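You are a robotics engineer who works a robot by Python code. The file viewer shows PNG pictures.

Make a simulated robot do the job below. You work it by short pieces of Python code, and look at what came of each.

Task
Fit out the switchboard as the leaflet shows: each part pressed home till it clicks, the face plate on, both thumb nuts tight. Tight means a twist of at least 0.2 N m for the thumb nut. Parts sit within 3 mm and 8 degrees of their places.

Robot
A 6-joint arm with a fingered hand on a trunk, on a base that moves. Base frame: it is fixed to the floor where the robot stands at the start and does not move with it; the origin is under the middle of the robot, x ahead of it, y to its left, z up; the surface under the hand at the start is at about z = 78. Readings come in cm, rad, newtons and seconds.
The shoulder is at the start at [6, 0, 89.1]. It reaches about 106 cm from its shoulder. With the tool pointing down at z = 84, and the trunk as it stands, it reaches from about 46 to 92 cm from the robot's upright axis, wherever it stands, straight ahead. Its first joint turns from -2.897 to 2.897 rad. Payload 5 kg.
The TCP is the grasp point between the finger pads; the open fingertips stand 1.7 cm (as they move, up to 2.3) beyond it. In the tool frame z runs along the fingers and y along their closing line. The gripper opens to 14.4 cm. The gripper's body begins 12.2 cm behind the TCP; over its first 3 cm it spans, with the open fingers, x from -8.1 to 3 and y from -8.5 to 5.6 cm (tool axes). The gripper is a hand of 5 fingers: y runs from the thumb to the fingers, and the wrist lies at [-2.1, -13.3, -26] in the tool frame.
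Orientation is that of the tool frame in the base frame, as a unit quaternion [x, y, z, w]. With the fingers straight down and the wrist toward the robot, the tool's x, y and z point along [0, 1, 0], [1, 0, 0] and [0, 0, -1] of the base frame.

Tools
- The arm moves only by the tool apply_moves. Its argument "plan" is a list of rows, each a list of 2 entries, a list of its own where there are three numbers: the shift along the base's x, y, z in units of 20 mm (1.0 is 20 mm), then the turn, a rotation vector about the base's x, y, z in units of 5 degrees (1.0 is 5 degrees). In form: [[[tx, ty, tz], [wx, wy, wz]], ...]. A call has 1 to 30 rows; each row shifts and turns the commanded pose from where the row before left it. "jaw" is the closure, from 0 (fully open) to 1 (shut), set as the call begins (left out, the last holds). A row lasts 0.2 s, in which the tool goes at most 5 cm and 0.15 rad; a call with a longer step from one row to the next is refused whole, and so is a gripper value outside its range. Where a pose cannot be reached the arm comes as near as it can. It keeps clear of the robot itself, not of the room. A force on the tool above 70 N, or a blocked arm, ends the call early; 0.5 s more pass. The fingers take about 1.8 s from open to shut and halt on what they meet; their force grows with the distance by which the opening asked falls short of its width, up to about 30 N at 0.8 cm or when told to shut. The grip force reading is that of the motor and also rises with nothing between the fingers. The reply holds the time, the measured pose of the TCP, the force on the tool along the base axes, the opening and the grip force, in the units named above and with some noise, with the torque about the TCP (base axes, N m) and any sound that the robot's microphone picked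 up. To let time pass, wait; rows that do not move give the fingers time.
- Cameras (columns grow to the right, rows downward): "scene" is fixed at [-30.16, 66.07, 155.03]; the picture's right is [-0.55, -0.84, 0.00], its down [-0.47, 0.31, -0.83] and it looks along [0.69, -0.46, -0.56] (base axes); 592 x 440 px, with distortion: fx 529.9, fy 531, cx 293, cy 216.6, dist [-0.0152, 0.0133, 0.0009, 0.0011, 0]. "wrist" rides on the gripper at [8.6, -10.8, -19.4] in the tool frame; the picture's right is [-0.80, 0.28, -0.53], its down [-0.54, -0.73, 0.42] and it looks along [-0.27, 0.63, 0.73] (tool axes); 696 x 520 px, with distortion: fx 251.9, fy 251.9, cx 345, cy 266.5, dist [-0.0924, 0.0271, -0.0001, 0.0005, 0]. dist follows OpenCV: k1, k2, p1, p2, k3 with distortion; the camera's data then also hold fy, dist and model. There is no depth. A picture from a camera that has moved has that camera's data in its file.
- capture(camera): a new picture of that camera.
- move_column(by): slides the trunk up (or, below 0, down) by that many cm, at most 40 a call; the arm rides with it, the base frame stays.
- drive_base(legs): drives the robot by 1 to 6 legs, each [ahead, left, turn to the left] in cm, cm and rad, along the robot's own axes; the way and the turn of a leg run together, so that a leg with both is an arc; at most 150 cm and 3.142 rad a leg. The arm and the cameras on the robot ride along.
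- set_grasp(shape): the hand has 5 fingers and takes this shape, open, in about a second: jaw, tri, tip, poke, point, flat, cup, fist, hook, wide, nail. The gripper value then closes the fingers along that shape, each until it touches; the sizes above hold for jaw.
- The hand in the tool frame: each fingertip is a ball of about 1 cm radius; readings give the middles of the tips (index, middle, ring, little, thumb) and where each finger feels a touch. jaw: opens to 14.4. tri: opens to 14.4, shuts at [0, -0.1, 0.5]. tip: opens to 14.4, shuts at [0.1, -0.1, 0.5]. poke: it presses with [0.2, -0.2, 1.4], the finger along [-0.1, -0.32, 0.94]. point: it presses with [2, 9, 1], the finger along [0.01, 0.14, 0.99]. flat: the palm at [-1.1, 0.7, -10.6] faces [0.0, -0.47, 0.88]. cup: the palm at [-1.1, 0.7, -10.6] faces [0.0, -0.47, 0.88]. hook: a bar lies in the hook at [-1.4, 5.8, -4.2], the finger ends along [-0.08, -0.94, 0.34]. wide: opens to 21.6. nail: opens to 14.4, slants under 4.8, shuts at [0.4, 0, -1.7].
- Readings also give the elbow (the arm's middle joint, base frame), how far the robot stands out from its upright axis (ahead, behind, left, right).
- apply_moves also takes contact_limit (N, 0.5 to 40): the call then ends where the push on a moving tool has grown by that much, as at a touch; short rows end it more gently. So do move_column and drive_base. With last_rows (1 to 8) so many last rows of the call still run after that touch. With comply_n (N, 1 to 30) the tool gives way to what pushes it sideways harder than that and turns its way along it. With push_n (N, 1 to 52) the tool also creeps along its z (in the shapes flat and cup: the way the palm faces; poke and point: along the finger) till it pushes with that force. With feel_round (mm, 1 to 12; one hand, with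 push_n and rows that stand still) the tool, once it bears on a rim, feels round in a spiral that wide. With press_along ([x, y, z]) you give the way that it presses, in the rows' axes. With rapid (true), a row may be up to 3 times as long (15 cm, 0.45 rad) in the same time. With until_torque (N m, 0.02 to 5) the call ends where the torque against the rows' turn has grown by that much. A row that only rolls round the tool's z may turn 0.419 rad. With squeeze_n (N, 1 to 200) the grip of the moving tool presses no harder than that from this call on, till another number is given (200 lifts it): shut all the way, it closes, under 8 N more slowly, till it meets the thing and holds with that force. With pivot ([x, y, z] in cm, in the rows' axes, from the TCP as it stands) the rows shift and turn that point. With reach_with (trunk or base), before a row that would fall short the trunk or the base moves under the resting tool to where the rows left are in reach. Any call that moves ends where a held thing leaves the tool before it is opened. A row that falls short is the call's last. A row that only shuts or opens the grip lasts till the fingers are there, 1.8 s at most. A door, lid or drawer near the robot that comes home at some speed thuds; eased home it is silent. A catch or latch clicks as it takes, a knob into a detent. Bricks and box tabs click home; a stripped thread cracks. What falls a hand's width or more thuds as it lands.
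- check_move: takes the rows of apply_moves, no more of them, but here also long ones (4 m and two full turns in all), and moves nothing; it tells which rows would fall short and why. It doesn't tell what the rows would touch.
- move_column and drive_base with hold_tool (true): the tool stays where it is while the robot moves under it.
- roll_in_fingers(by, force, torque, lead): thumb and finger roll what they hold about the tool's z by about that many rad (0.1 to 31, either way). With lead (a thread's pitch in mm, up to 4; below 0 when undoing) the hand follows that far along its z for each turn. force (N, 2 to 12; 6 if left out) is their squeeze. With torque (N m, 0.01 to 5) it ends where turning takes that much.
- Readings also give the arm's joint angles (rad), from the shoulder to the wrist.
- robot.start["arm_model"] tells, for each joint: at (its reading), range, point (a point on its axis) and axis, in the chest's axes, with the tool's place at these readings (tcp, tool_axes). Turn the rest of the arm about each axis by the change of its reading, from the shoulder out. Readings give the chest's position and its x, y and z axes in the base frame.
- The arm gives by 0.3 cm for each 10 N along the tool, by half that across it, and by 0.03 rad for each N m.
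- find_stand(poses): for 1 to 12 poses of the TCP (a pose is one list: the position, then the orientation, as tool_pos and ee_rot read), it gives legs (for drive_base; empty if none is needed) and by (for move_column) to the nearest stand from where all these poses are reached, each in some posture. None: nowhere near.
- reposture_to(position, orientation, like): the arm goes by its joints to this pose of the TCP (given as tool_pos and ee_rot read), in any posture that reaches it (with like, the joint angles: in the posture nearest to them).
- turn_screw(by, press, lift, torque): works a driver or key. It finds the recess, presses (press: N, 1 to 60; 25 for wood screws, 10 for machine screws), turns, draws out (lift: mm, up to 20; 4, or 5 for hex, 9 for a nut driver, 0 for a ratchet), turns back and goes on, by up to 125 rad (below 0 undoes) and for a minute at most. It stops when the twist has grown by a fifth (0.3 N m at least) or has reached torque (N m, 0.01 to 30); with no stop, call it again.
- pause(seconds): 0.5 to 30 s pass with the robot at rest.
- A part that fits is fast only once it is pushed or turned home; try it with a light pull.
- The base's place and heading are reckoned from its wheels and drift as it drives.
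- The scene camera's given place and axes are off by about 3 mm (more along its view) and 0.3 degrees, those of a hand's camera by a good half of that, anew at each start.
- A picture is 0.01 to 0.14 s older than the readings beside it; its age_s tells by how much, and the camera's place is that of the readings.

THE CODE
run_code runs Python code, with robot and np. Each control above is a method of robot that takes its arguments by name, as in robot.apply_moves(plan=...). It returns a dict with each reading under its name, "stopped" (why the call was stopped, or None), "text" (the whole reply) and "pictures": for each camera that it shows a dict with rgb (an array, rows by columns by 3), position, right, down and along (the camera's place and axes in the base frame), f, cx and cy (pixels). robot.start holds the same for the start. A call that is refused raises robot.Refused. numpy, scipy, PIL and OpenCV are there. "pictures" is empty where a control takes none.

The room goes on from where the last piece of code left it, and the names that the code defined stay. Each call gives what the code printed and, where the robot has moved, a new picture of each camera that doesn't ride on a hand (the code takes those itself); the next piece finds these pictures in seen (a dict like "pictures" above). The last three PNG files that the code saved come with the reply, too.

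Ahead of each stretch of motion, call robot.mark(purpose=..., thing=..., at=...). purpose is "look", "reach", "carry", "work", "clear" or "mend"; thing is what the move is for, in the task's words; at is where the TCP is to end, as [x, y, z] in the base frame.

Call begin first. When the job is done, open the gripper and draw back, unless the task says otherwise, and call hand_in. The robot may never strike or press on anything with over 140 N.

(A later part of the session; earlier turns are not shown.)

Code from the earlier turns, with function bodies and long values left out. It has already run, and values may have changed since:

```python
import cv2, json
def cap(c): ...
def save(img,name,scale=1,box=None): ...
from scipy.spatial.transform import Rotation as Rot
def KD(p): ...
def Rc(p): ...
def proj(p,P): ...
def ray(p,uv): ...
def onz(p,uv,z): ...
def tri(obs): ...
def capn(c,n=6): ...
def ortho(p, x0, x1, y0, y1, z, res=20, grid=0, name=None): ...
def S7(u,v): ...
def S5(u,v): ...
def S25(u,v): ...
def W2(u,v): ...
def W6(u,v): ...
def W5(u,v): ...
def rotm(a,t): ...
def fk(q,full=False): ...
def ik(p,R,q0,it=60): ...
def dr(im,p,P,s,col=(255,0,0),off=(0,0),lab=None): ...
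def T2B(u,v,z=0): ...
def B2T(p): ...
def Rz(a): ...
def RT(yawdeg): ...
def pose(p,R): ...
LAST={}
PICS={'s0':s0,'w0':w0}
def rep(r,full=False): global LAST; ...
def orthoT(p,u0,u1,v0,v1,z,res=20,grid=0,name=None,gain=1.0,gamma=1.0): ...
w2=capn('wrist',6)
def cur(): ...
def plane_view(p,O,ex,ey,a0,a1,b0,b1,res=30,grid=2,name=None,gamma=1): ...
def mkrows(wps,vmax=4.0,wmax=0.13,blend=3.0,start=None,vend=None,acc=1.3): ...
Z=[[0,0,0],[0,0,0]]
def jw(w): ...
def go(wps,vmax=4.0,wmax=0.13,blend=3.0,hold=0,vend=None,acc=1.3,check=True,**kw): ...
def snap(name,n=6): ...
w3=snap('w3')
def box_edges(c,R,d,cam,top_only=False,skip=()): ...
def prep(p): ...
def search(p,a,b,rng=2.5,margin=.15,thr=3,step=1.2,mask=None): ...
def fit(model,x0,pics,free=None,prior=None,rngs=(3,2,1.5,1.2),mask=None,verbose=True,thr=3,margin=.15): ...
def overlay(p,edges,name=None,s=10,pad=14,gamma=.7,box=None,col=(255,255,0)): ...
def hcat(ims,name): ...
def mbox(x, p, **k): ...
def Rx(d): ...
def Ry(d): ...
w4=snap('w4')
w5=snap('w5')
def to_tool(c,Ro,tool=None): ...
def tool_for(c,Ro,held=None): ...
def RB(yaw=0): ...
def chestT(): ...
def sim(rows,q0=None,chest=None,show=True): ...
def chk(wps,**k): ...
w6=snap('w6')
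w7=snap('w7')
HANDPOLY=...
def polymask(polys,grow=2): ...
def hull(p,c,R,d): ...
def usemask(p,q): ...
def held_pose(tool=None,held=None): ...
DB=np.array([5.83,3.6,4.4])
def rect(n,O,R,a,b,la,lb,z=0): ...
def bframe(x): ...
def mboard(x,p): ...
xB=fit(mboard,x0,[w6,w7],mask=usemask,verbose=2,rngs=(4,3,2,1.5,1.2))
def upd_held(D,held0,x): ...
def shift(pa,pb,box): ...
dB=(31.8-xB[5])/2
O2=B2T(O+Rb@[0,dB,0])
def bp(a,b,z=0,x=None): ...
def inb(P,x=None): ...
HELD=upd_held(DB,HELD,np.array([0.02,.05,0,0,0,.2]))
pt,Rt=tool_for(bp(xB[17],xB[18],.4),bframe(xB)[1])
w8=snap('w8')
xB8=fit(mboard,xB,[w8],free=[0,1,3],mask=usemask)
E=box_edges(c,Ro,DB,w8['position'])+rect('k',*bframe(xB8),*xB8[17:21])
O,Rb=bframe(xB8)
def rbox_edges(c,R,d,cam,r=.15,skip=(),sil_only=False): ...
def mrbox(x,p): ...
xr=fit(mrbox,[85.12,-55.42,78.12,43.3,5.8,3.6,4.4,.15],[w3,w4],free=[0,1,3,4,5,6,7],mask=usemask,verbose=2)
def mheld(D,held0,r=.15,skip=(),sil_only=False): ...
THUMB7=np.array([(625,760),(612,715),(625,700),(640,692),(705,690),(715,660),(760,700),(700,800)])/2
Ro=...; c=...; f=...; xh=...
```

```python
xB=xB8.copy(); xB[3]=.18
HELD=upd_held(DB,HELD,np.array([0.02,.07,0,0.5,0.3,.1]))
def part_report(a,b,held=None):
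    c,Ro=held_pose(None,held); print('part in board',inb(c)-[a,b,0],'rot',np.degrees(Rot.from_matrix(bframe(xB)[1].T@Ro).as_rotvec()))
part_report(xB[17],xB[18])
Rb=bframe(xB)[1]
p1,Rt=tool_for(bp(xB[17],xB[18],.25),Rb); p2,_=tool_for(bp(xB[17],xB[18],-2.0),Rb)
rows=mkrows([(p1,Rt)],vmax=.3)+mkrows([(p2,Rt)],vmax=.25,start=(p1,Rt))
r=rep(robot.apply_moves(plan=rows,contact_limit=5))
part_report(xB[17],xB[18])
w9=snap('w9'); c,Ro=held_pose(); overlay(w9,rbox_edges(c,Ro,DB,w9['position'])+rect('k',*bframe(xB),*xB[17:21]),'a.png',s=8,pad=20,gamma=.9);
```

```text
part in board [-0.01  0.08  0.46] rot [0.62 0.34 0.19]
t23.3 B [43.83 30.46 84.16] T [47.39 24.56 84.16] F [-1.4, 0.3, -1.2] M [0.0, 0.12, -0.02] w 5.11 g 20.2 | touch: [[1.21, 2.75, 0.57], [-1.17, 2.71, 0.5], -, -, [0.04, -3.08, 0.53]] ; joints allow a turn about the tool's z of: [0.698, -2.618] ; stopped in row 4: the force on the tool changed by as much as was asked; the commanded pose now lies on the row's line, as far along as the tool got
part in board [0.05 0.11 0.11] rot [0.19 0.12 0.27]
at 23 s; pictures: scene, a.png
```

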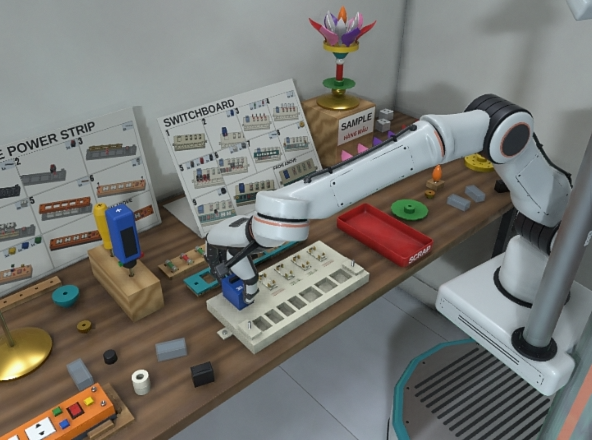

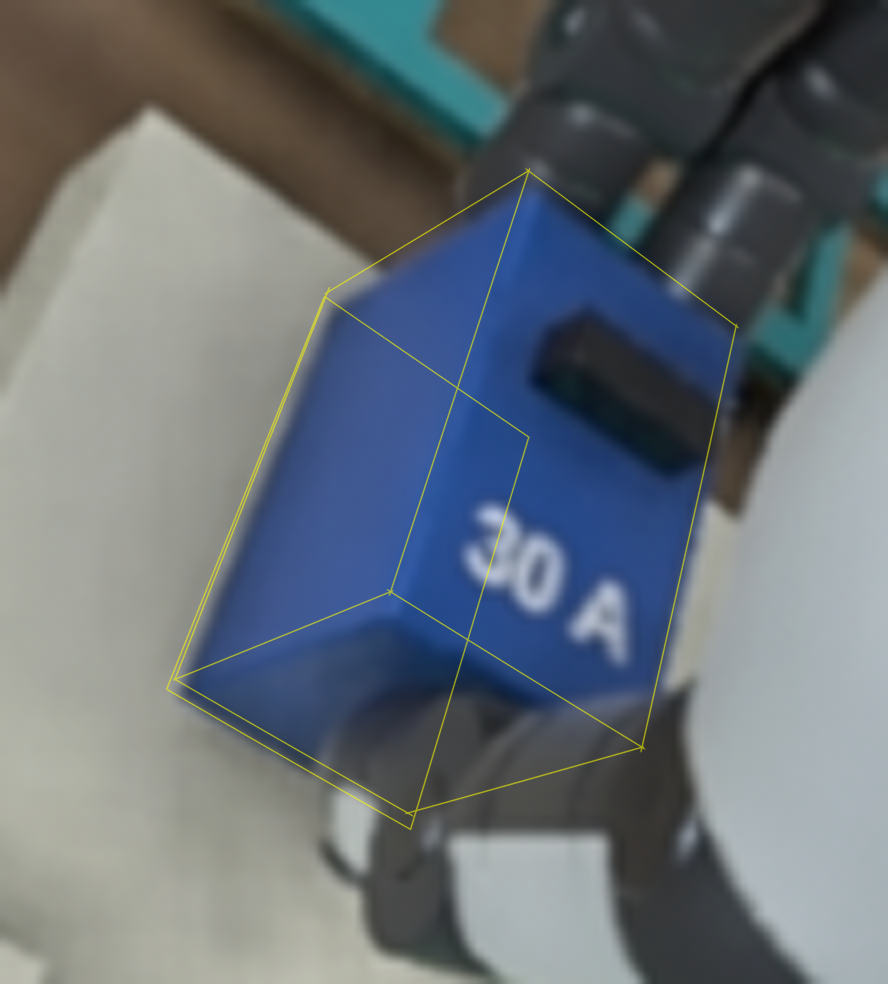

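```python
def campose(p): return np.array(p['position']),Rc(p).T
rel=[]
for n in ['w3','w4','w5','w6','w7','w8','w9']:
    w=PICS[n]; p,R=w['tool']; c,C=campose(w); rel.append((R.T@(c-p),R.T@C)); print(n,np.round(rel[-1][0],3).tolist(),np.round(np.degrees(Rot.from_matrix(rel[0][1].T@rel[-1][1]).as_rotvec()),2))
w10=snap('w10'); print(w10['position'],w9['position'],w8['position'])
for w in (w8,w9,w10):
    c,Ro=held_pose(w['tool']); w['mask']=polymask([HANDPOLY,hull(w,c,Ro,DB+[0,0,.6])],3); w['skip']=('BL','p0L')
    x=fit(mboard,xB,[w],free=[0,1,3],mask=usemask)
print(shift(w8,w10,(328,321,354,344)),shift(w9,w10,(328,321,354,344)))
c,Ro=held_pose(); overlay(w10,rbox_edges(c,Ro,DB,w10['position'])+rect('k',*bframe(x),*xB[17:21]),'a.png',s=8,pad=20,gamma=.9);
```

```text
w3 [8.661, -10.806, -19.394] [0. 0. 0.]
w4 [8.66, -10.842, -19.507] [0.15 0.02 0.06]
w5 [8.669, -10.849, -19.498] [0.15 0.04 0.06]
w6 [8.672, -10.595, -19.464] [ 0.01 -0.02 -0.1 ]
w7 [8.692, -10.801, -19.492] [ 0.16 -0.2  -0.17]
w8 [8.838, -10.728, -19.415] [ 0.04 -0.07 -0.13]
w9 [8.633, -10.799, -19.304] [-0.02 -0.   -0.03]
[ 30.29  39.47 101.46] [ 30.29  39.47 101.46] [ 30.39  39.53 102.03]
fit [43.279, 14.104, 80.32, 0.134, 15.886, 31.8, -4.506, 3.658, 2.26, 3.662, 11.068, 8.06, 5.051, 2.048, -1.659, -6.074, -10.478, 4.134, 10.491, 5.85, 3.689] rms 0.15 med 0.08 n 692
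fit [43.276, 13.983, 80.32, 0.133, 15.886, 31.8, -4.506, 3.658, 2.26, 3.662, 11.068, 8.06, 5.051, 2.048, -1.659, -6.074, -10.478, 4.134, 10.491, 5.85, 3.689] rms 0.21 med 0.08 n 697
fit [43.276, 13.983, 80.32, 0.131, 15.886, 31.8, -4.506, 3.658, 2.26, 3.662, 11.068, 8.06, 5.051, 2.048, -1.659, -6.074, -10.478, 4.134, 10.491, 5.85, 3.689] rms 0.21 med 0.07 n 697
(array([-0.12,  0.88]), 1.0) (array([0., 0.]), 1.0)
at 23 s; pictures: a.png
```

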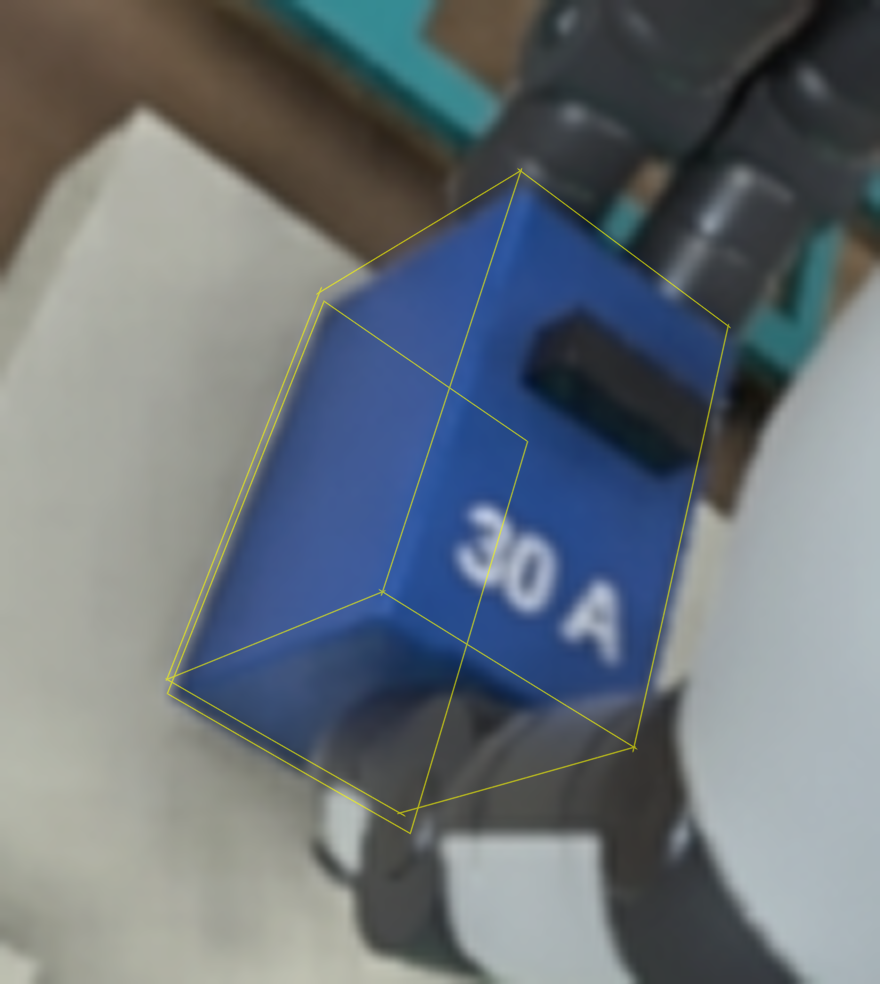

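```python
CT=np.array([8.66,-10.8,-19.43]); CR=Rot.from_matrix(np.array([r_[1] for r_ in rel])).mean().as_matrix()
def tool_from_cam(p):
    c,C=campose(p); R=C@CR.T; return c-R@CT,R
def snap(name,n=5):
    p=capn('wrist',n); p['read']=cur(); p['tool']=tool_from_cam(p); p['tips']=np.array(LAST['fingertips']); PICS[name]=p; return p
for n in ['w3','w4','w5','w6','w7','w8','w9','w10']:
    w=PICS[n]; w['read']=w['tool']; w['tool']=tool_from_cam(w)
def loc(w,polys=(),skip=(),verbose=1,x0=None,rngs=(3,2,1.2)):
    """board pose as seen from this picture's (noisy) camera pose"""
    w['mask']=polymask([HANDPOLY]+list(polys),3); w['skip']=tuple(skip)+('BL','p0L')
    x=fit(mboard,xB if x0 is None else x0,[w],free=[0,1,2,3],mask=usemask,verbose=0,rngs=rngs); w['xB']=x
    if verbose: print('board seen',np.round(x[:4],3).tolist())
    return x
def rel_part(w,held,a,b):
    c,Ro=held_pose(w['tool'],held); x=w['xB']
    d=inb(c,x)-[a,b,0]; rv=np.degrees(Rot.from_matrix(bframe(x)[1].T@Ro).as_rotvec()); print('part-target',d,'rot',rv); return d,rv
w5['mask']=polymask([THUMB7],1)
xb5=fit(mrbox,[85.12,-55.42,78.12,43.6,5.83,3.6,4.4,.12],[w5],free=[0,1,3],mask=usemask,verbose=1)
H5=to_tool(T2B(*xb5[:3]),RB(xb5[3]),w5['tool']); print(H5[0],HELD[0])
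for w in (w7,w8,w10):
    c,Ro=held_pose(w['tool'],H5); loc(w,[hull(w,c,Ro,DB+[0,0,.6])])
    w['mask']=polymask([THUMB7],1)
    f=mheld(DB,H5,.12,skip=('x-1t','v-1-1')+(('x-1b','y+1b') if w is w10 else ()))
    xh=fit(f,np.zeros(6),[w],free=[0,1,5],verbose=1,mask=usemask,rngs=(2,1.2,1)); w['held']=upd_held(DB,H5,xh)
    rel_part(w,w['held'],xB[17],xB[18])
overlay(w10,f(xh,w10)+rect('k',*bframe(w10['xB']),*xB[17:21]),'a.png',s=8,pad=20,gamma=.9);
```

```text
fit [85.106, -55.396, 78.12, 44.108, 5.83, 3.6, 4.4, 0.12] rms 0.27 med 0.18 n 142
[ 0.42 -0.26  3.79] [ 0.56 -0.27  3.68]
board seen [43.262, 14.062, 80.313, 0.261]
fit [0.052, -0.004, 0.0, 0.0, 0.0, -0.223] rms 0.27 med 0.18 n 129
part-target [-0.11  0.62  4.65] rot [-0.37 -0.22 -0.19]
board seen [43.277, 14.126, 80.346, 0.135]
fit [0.042, 0.07, 0.0, 0.0, 0.0, -0.311] rms 0.44 med 0.32 n 130
part-target [0.1  0.16 0.3 ] rot [0.04 0.25 0.17]
board seen [43.28, 13.928, 80.253, 0.129]
fit [-0.003, -0.004, 0.0, 0.0, 0.0, -0.204] rms 0.36 med 0.27 n 89
part-target [ 0.03  0.07 -0.04] rot [-0.38  0.01  0.23]
at 23 s; pictures: a.png
```

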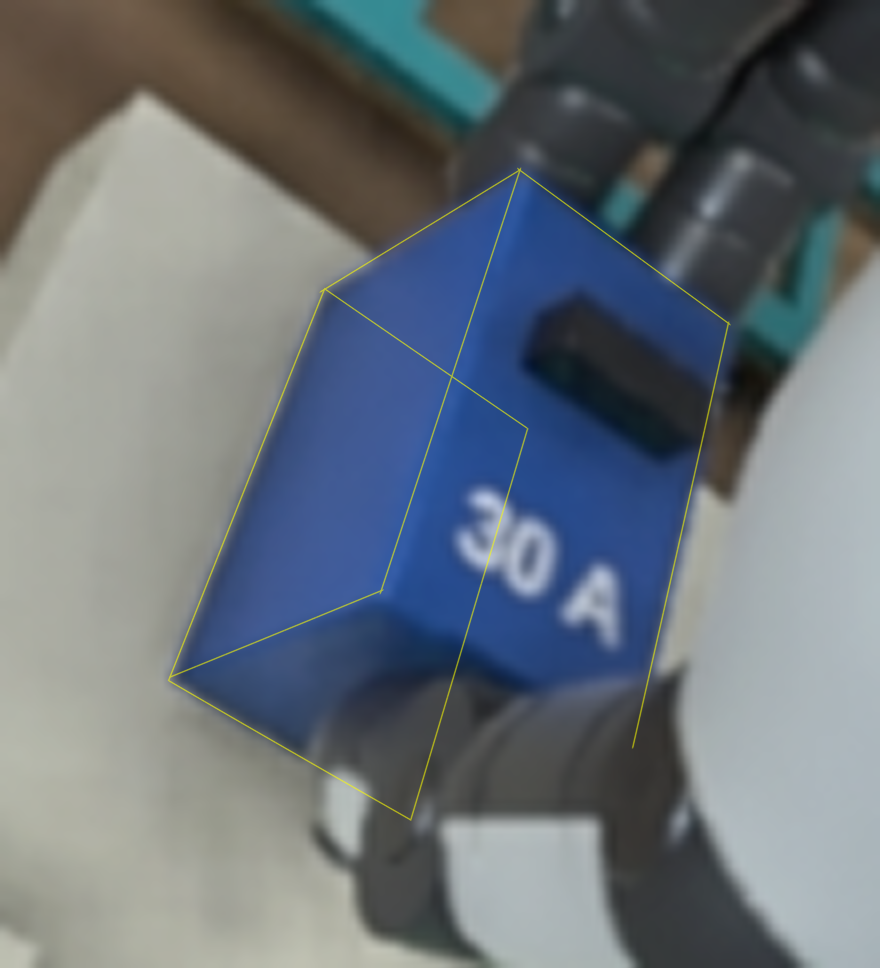

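```python
HELD=w10['held']
robot.mark(purpose='work',thing='breaker',at=(cur()[0]-[0,0,1.6]).tolist())
r=rep(robot.apply_moves(plan=[Z]*3,push_n=22,feel_round=3,press_along=[0,0,-1],squeeze_n=30,jaw=1.0))
w=snap('w11'); c,Ro=held_pose(w['tool']); loc(w,[hull(w,c,Ro,DB+[0,0,.6])]); rel_part(w,HELD,xB[17],xB[18])
overlay(w,rbox_edges(c,Ro,DB,w['position'])+rect('k',*bframe(w['xB']),*xB[17:21]),'a.png',s=8,pad=20,gamma=.9);
```

```text
t26.8 B [43.75 30.44 82.9 ] T [47.31 24.55 82.9 ] F [-0.7, -2.1, 3.0] M [-0.04, 0.17, -0.07] w 4.95 g 30.2 | mean force: [-2.41, -1.56, 6.08] ; touch: [[1.24, 2.78, 0.52], [-1.16, 2.89, 0.53], -, -, [0.02, -3.05, 0.42]] ; joints allow a turn about the tool's z of: [0.698, -2.618] ; the tool went since the first touch: [-0.08, -0.04, -0.07] ; stopped in row 3: it sank and bears again, or is held from two sides; the commanded pose is now the measured one
board seen [43.331, 13.989, 80.492, 0.316]
part-target [ 0.    0.08 -1.23] rot [ 0.04 -0.71  0.2 ]
at 27 s; pictures: scene, a.png
```

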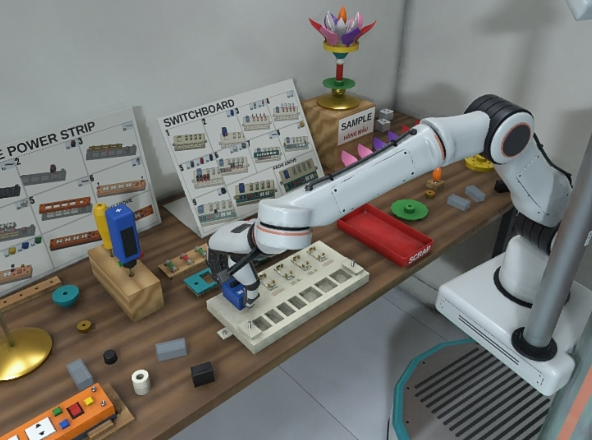

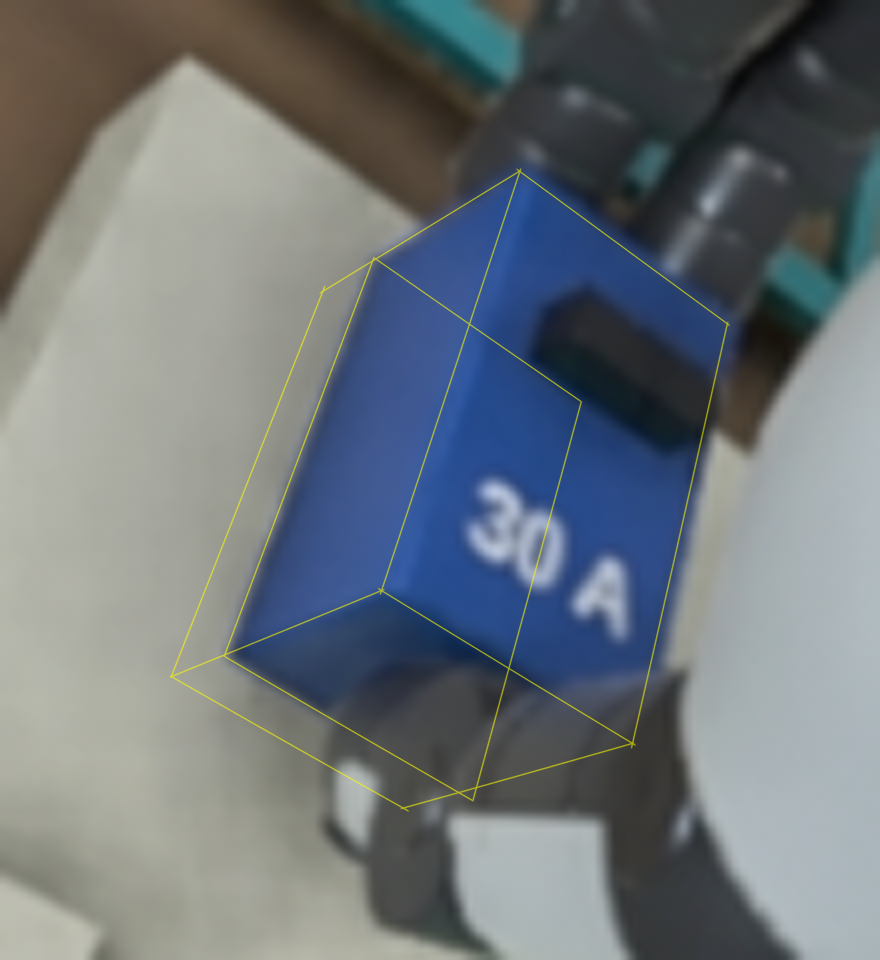

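```python
r=rep(robot.apply_moves(plan=[Z]*7,push_n=30,press_along=[0,0,-1]))
w=snap('w12'); c,Ro=held_pose(w['tool']); loc(w,[hull(w,c,Ro,DB+[0,0,.6])]); rel_part(w,HELD,xB[17],xB[18])
overlay(w,rbox_edges(c,Ro,DB,w['position'])+rect('k',*bframe(w['xB']),*xB[17:21]),'a.png',s=8,pad=20,gamma=.9);
```

```text
t28.4 B [43.65 30.52 82.84] T [47.22 24.64 82.84] F [-1.0, -6.9, 28.6] M [-0.12, 0.35, -0.23] w 5.05 g 29.9 | mean force: [-0.82, -6.02, 22.67] ; touch: [[1.13, 2.91, 0.47], [-1.35, 2.95, 0.46], -, -, [-0.08, -2.95, 0.44]] ; joints allow a turn about the tool's z of: [0.698, -2.618]
board seen [43.276, 13.981, 80.282, 0.199]
part-target [ 0.01  0.23 -1.35] rot [ 0.62 -0.78 -0.03]
at 28 s; pictures: scene, a.png
```

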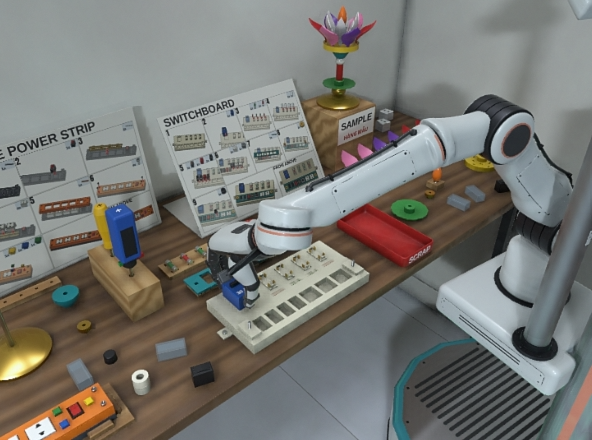

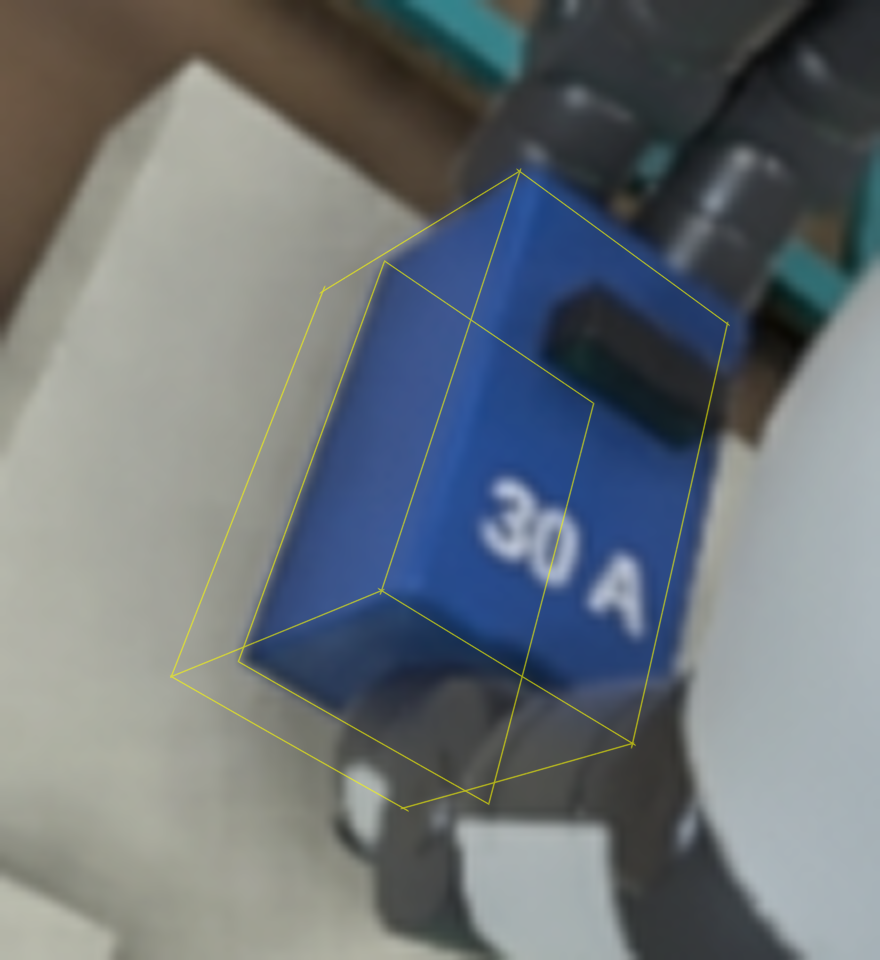

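```python
print(LAST['text'])
def mfloor(x,p):
    O,R=bframe(p['xB']); E=rect('k',O,R,*xB[17:21],z=-x[0])
    for i in range(7): E+=rect('p%d'%i,O,R,xB[6],xB[10+i],xB[7],xB[8] if i<4 else xB[9],z=-x[1])
    return [e for e in E if e[0] in p['fl']]
c,Ro=held_pose(w6['tool'],H5); loc(w6,[hull(w6,c,Ro,DB+[0,0,.6])])
w6['fl']=('kF','kL'); w7['fl']=('p1R','p2R','p3R','p4R','p5R','p6R'); w6.pop('mask'); 
for d in (1.2,1.6): x=fit(mfloor,[d,d],[w6,w7],verbose=2,thr=1.5)
hcat([overlay(w6,mfloor(x,w6),s=7,box=(0,260,90,350),gamma=1),overlay(w7,mfloor(x,w7),s=5,box=(240,390,430,510),gamma=1)],'a.png')
def mtop(x,p):
    O,R=bframe(p['xB']); Ro=R@Rot.from_rotvec(np.radians(x[3:6])).as_matrix()
    return rbox_edges(O+R@np.array([xB[17]+x[0],xB[18]+x[1],x[2]]),Ro,DB,p['position'],.12,skip=('x-1b','y+1b','x-1t','v-1-1'))
for n in('w11','w12'):
    w=PICS[n]; w['mask']=polymask([THUMB7],1); x=fit(mtop,[0,0,-1.2,0,0,0],[w],free=[2],mask=usemask,verbose=2)
s=capn('scene',8)
hcat([overlay(w,mtop(x,w),s=8,pad=20),cv2.resize(s['rgb'][260:320,205:275],None,fx=12,fy=12,interpolation=cv2.INTER_CUBIC)],'b.png')
```

```text
clock: 28.4
tool_pos: [43.65, 30.52, 82.84]
ee_rot: [0.662, 0.747, 0.004, 0.066]
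wrist_force: [-1.0, -6.9, 28.6]
mean force: [-0.82, -6.02, 22.67]
moment: [-0.12, 0.35, -0.23]
width: 5.05
grip_force: 29.9
shape: tri
fingertips: [[1.18, 3.49, 0.59], [-1.26, 3.64, 0.56], [-3.51, -0.56, -9.27], [-5.18, -0.8, -9.97], [-0.18, -3.65, 0.38]]
touch: [[1.13, 2.91, 0.47], [-1.35, 2.95, 0.46], -, -, [-0.08, -2.95, 0.44]]
joint angles: [-1.426, 0.613, 0.0, 1.257, -1.211, 1.478, 1.098]
elbow: [22.08, -10.81, 115.27]
joints allow a turn about the tool's z of: [0.698, -2.618]
trunk travel left (down, up): [-30.0, 29.0]
robot x, y, heading: [12.96, -34.34, -0.003]
stands out: [39.3, 31.9, 75.5, 31.9]
chest position: [12.65, -34.29, 89.17]
chest axes: [[1.0, -0.0022, 0.0007], [0.0022, 1.0, -0.0003], [-0.0007, 0.0003, 1.0]]
board seen [43.255, 14.063, 80.325, 0.255]
fit [1.458, 1.379] rms 0.29 med 0.18 n 161
{(0, 'kF'): (0.06, 29), (0, 'kL'): (-0.03, 14), (1, 'p1R'): (0.2, 23), (1, 'p2R'): (0.32, 18), (1, 'p3R'): (0.2, 20), (1, 'p4R'): (-0.18, 20), (1, 'p5R'): (-0.05, 19), (1, 'p6R'): (-0.05, 18)}
fit [1.458, 1.379] rms 0.29 med 0.18 n 161
{(0, 'kF'): (0.06, 29), (0, 'kL'): (-0.03, 14), (1, 'p1R'): (0.2, 23), (1, 'p2R'): (0.32, 18), (1, 'p3R'): (0.2, 20), (1, 'p4R'): (-0.18, 20), (1, 'p5R'): (-0.05, 19), (1, 'p6R'): (-0.05, 18)}
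fit [0.0, 0.0, -1.093, 0.0, 0.0, 0.0] rms 0.66 med 0.56 n 93
{(0, 'y-1t'): (0.56, 17), (0, 'v-1+1'): (0.26, 14), (0, 'x+1t'): (0.18, 19), (0, 'y+1t'): (-0.94, 28), (0, 'v+1+1'): (0.45, 15)}
fit [0.0, 0.0, -1.08, 0.0, 0.0, 0.0] rms 0.69 med 0.70 n 92
{(0, 'y-1t'): (0.8, 16), (0, 'v-1+1'): (0.7, 13), (0, 'x+1t'): (0.24, 19), (0, 'y+1t'): (-0.77, 32), (0, 'v+1+1'): (0.7, 12)}
at 28 s; pictures: a.png, b.png
```

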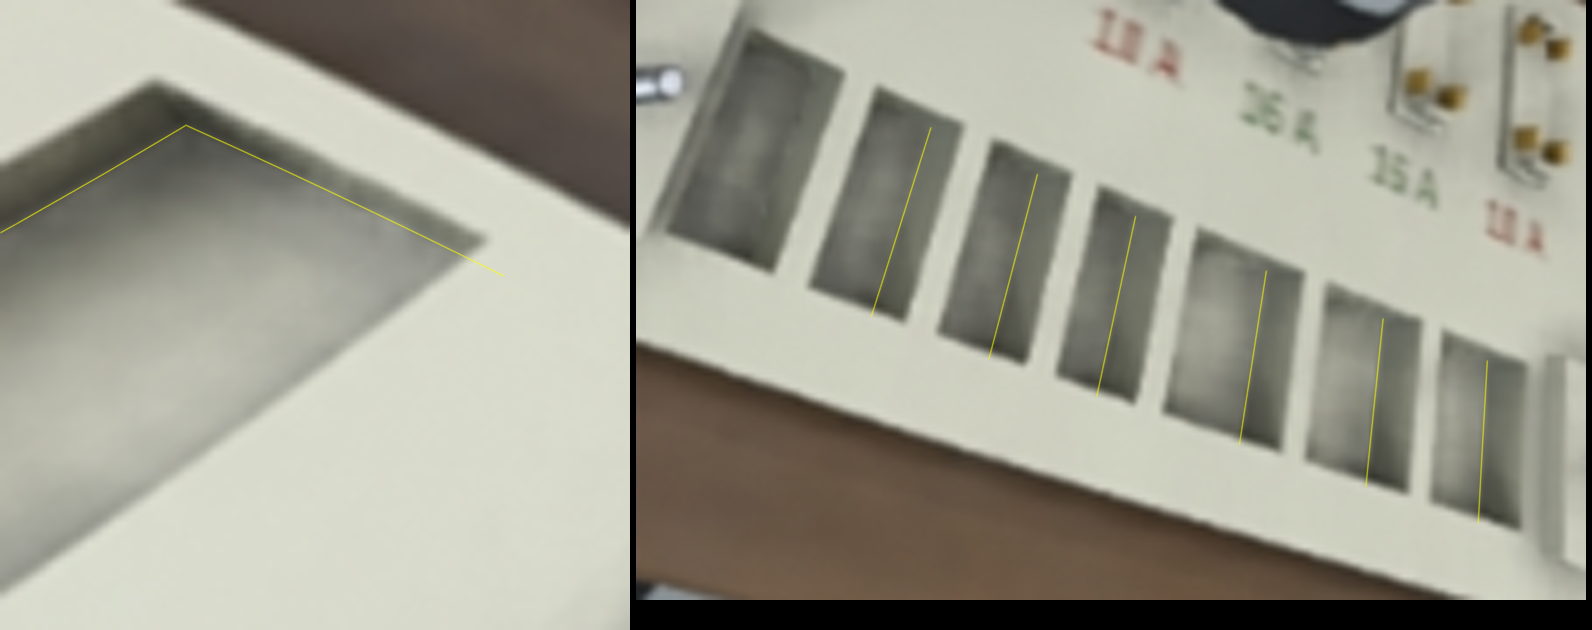

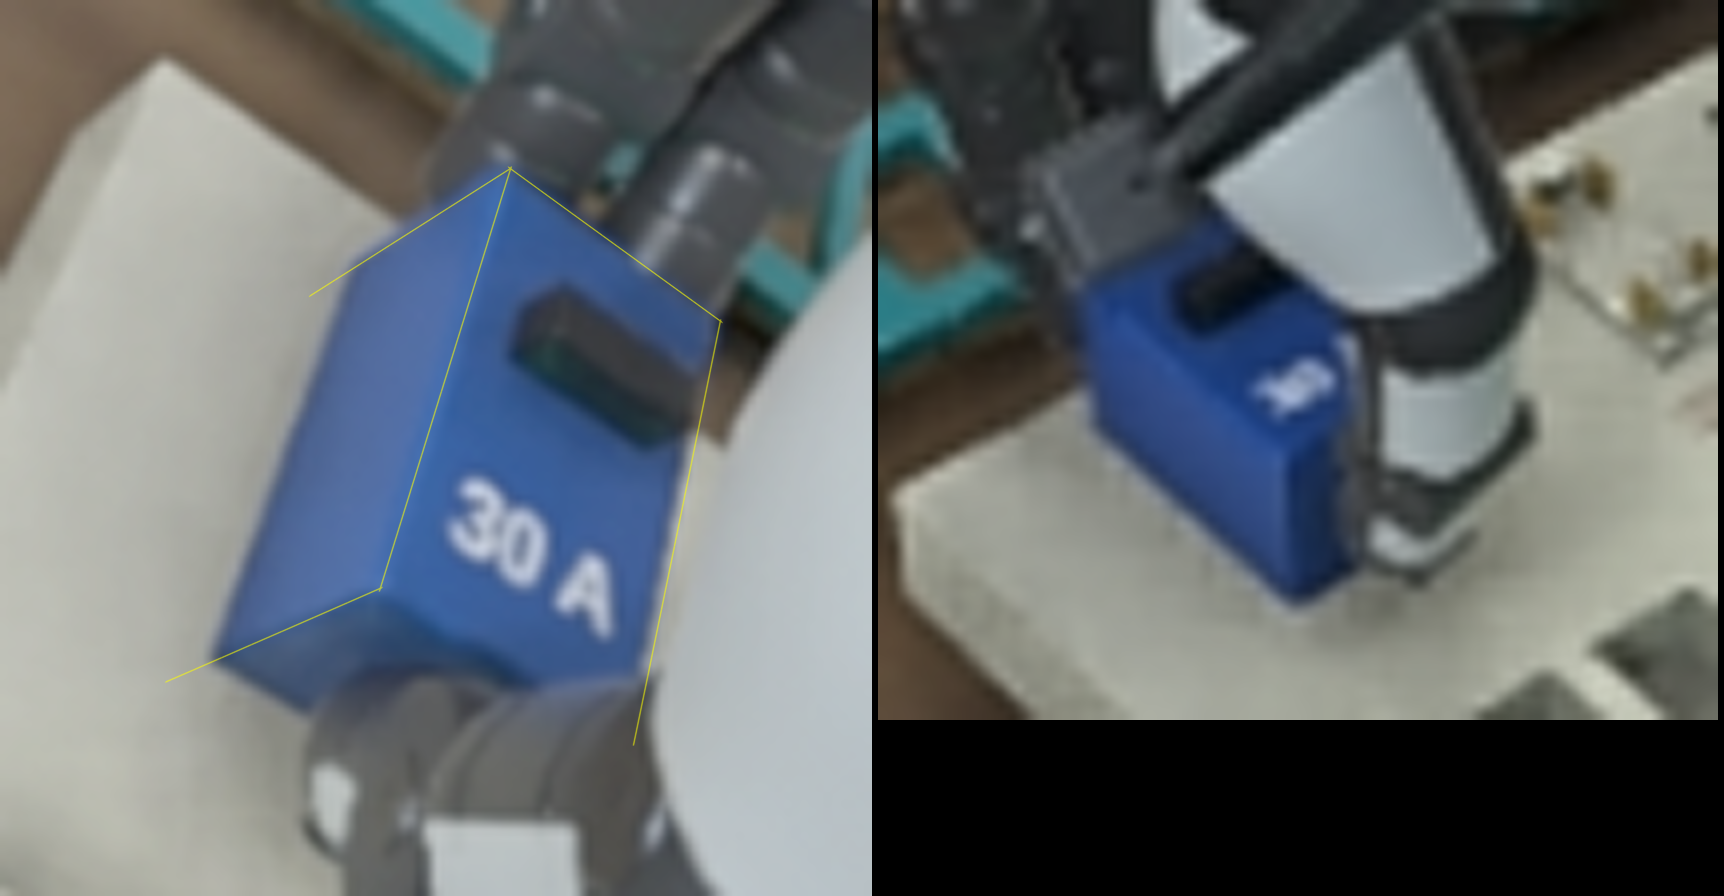

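```python
r=rep(robot.apply_moves(plan=[[[0,-.05,0],[0,0,0]]]*2+[Z]*5,push_n=42,press_along=[0,0,-1]))
def chk_brk(n):
    w=snap(n); c,Ro=held_pose(w['tool']); loc(w,[hull(w,c,Ro,DB+[0,0,.6])]); rel_part(w,HELD,xB[17],xB[18])
    w['mask']=polymask([THUMB7],1); x=fit(mtop,[0,0,-1.2,0,0,0],[w],free=[2],mask=usemask,verbose=1)
    overlay(w,mtop(x,w),'a.png',s=8,pad=20)
chk_brk('w13')
```

```text
t29.9 B [43.68 30.45 82.71] T [47.24 24.57 82.71] F [-2.1, -5.3, 42.3] M [-0.13, 0.4, -0.22] w 5.17 g 30.3 | mean force: [-1.58, -4.72, 40.39] ; touch: [[1.05, 2.99, 0.47], [-1.35, 2.88, 0.36], -, -, [-0.08, -2.86, 0.39]] ; joints allow a turn about the tool's z of: [0.698, -2.618]
board seen [43.346, 14.034, 80.366, 0.203]
part-target [ 0.04  0.18 -1.49] rot [ 0.87 -1.01  0.06]
fit [0.0, 0.0, -1.149, 0.0, 0.0, 0.0] rms 0.65 med 0.35 n 86
at 30 s; pictures: scene, a.png
```

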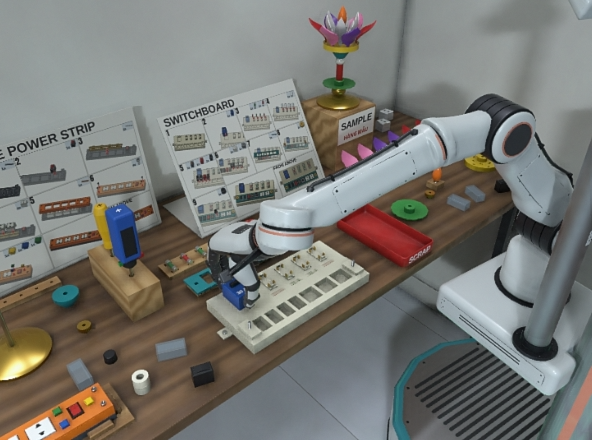

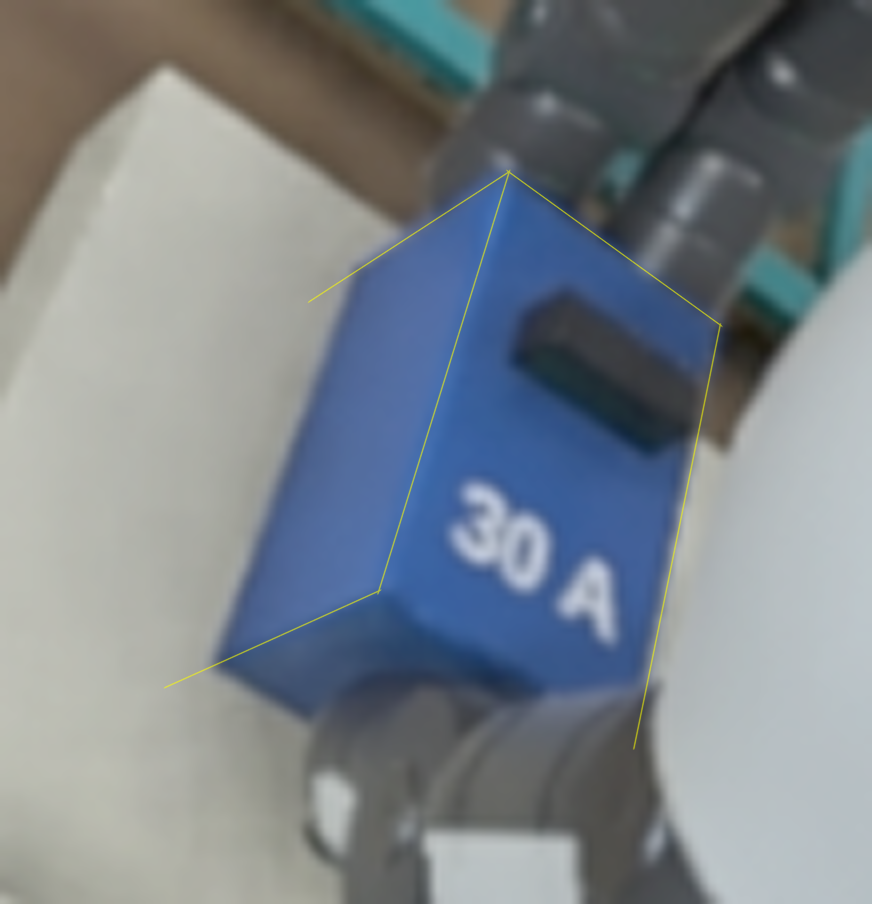

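```python
r=rep(robot.apply_moves(plan=[Z]*7,push_n=4,press_along=[0,0,1]))
chk_brk('w14')
```

```text
t31.7 B [43.56 30.33 83.71] T [47.1  24.47 83.71] F [-0.6, 1.0, -0.8] M [0.03, 0.0, -0.05] w 4.97 g 29.8 | mean force: [-0.34, -0.97, 11.41] ; touch: [[1.21, 2.8, 0.48], [-1.25, 2.77, 0.53], -, -, [0.04, -3.01, 0.52]] ; joints allow a turn about the tool's z of: [0.698, -2.618]
board seen [43.272, 14.117, 80.34, 0.267]
part-target [-0.01 -0.03 -0.36] rot [ 0.06 -0.98  0.31]
fit [0.0, 0.0, -1.408, 0.0, 0.0, 0.0] rms 0.38 med 0.29 n 46
at 32 s; pictures: scene, a.png
```

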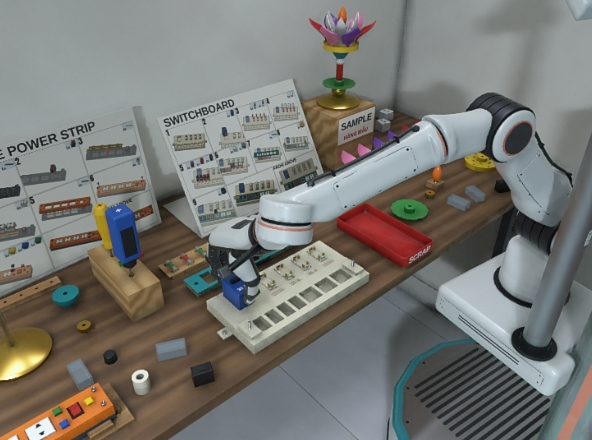

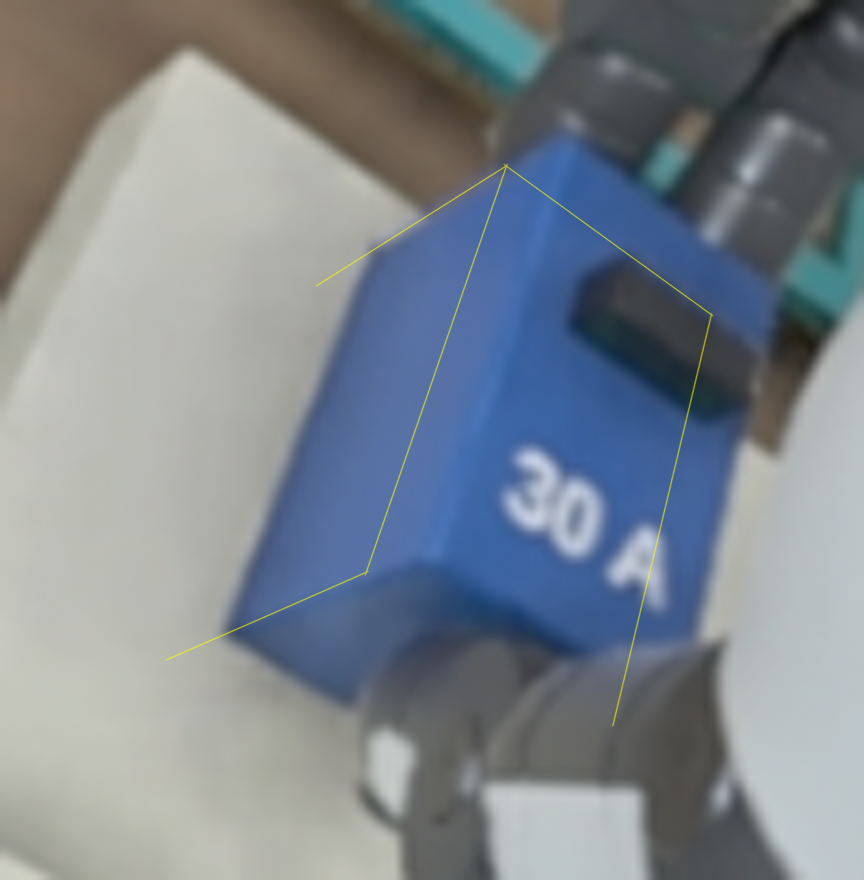

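```python
robot.mark(purpose='mend',thing='breaker',at=(cur()[0]+[0,0,1.0]).tolist())
def rel(d,rv=(0,0,0),n=1):
    return [[(np.array(d,float)/2/n).tolist(),(np.array(rv,float)/5/n).tolist()]]*n
r=rep(robot.apply_moves(plan=rel([0,0,1.0],n=3)))
w=snap('w15'); c,Ro=held_pose(w['tool']); loc(w,[hull(w,c,Ro,DB+[0,0,.6])])
w['mask']=polymask([THUMB7],1)
f=mheld(DB,HELD,.12,skip=('x-1t','v-1-1','y+1t'))
xh=fit(f,np.zeros(6),[w],free=[0,1,5],verbose=2,mask=usemask,rngs=(2,1.2,1)); rel_part(w,upd_held(DB,HELD,xh),xB[17],xB[18])
xh2=fit(f,np.zeros(6),[w],free=[0,1,3,4,5],verbose=2,mask=usemask,rngs=(2,1.2,1)); rel_part(w,upd_held(DB,HELD,xh2),xB[17],xB[18])
print(shift(w8,w,(328,321,354,344)))
overlay(w,f(xh,w)+rect('k',*bframe(w['xB']),*xB[17:21]),'a.png',s=10,pad=12,gamma=.9);
# leaflet, rectified from two earlier views
LO=np.array([69.29,27.27,78.77]); lx=np.array([74.86,-14.34,78.97])-LO; ly=np.array([84.12,29.13,104.86])-LO; lx/=np.linalg.norm(lx); ly/=np.linalg.norm(ly)
plane_view(w6,LO,lx,-ly,0,26,-30,0,45,0,'b.png',1.2); plane_view(w2,LO,lx,-ly,16,42,-30,0,45,0,'c.png',1.2);
```

```text
t32.9 B [43.8  30.17 84.83] T [47.32 24.28 84.83] F [-0.8, -0.6, -0.6] M [0.02, 0.02, -0.01] w 5.0 g 30.4 | touch: [[1.17, 2.74, 0.4], [-1.24, 2.79, 0.48], -, -, [0.03, -3.05, 0.52]] ; joints allow a turn about the tool's z of: [0.698, -2.618]
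board seen [43.308, 14.007, 80.379, 0.238]
fit [0.087, -0.007, 0.0, 0.0, 0.0, 0.272] rms 0.28 med 0.14 n 100
{(0, 'x-1b'): (0.26, 7), (0, 'y-1t'): (-0.5, 12), (0, 'v-1+1'): (0.06, 16), (0, 'y+1b'): (0.12, 30), (0, 'x+1t'): (-0.24, 18), (0, 'v+1+1'): (-0.01, 17)}
part-target [ 0.14 -0.09  0.61] rot [-0.02 -0.98  0.61]
fit [0.1, -0.06, 0.0, 1.457, -0.089, 0.408] rms 0.25 med 0.13 n 101
{(0, 'x-1b'): (0.49, 6), (0, 'y-1t'): (-0.16, 13), (0, 'v-1+1'): (-0.0, 17), (0, 'y+1b'): (-0.01, 30), (0, 'x+1t'): (-0.02, 18), (0, 'v+1+1'): (0.09, 17)}
part-target [ 0.16 -0.05  0.61] rot [ 1.43 -1.07  0.75]
(array([ 0.62, -0.12]), 1.0)
at 33 s; pictures: scene, a.png, b.png, c.png
```

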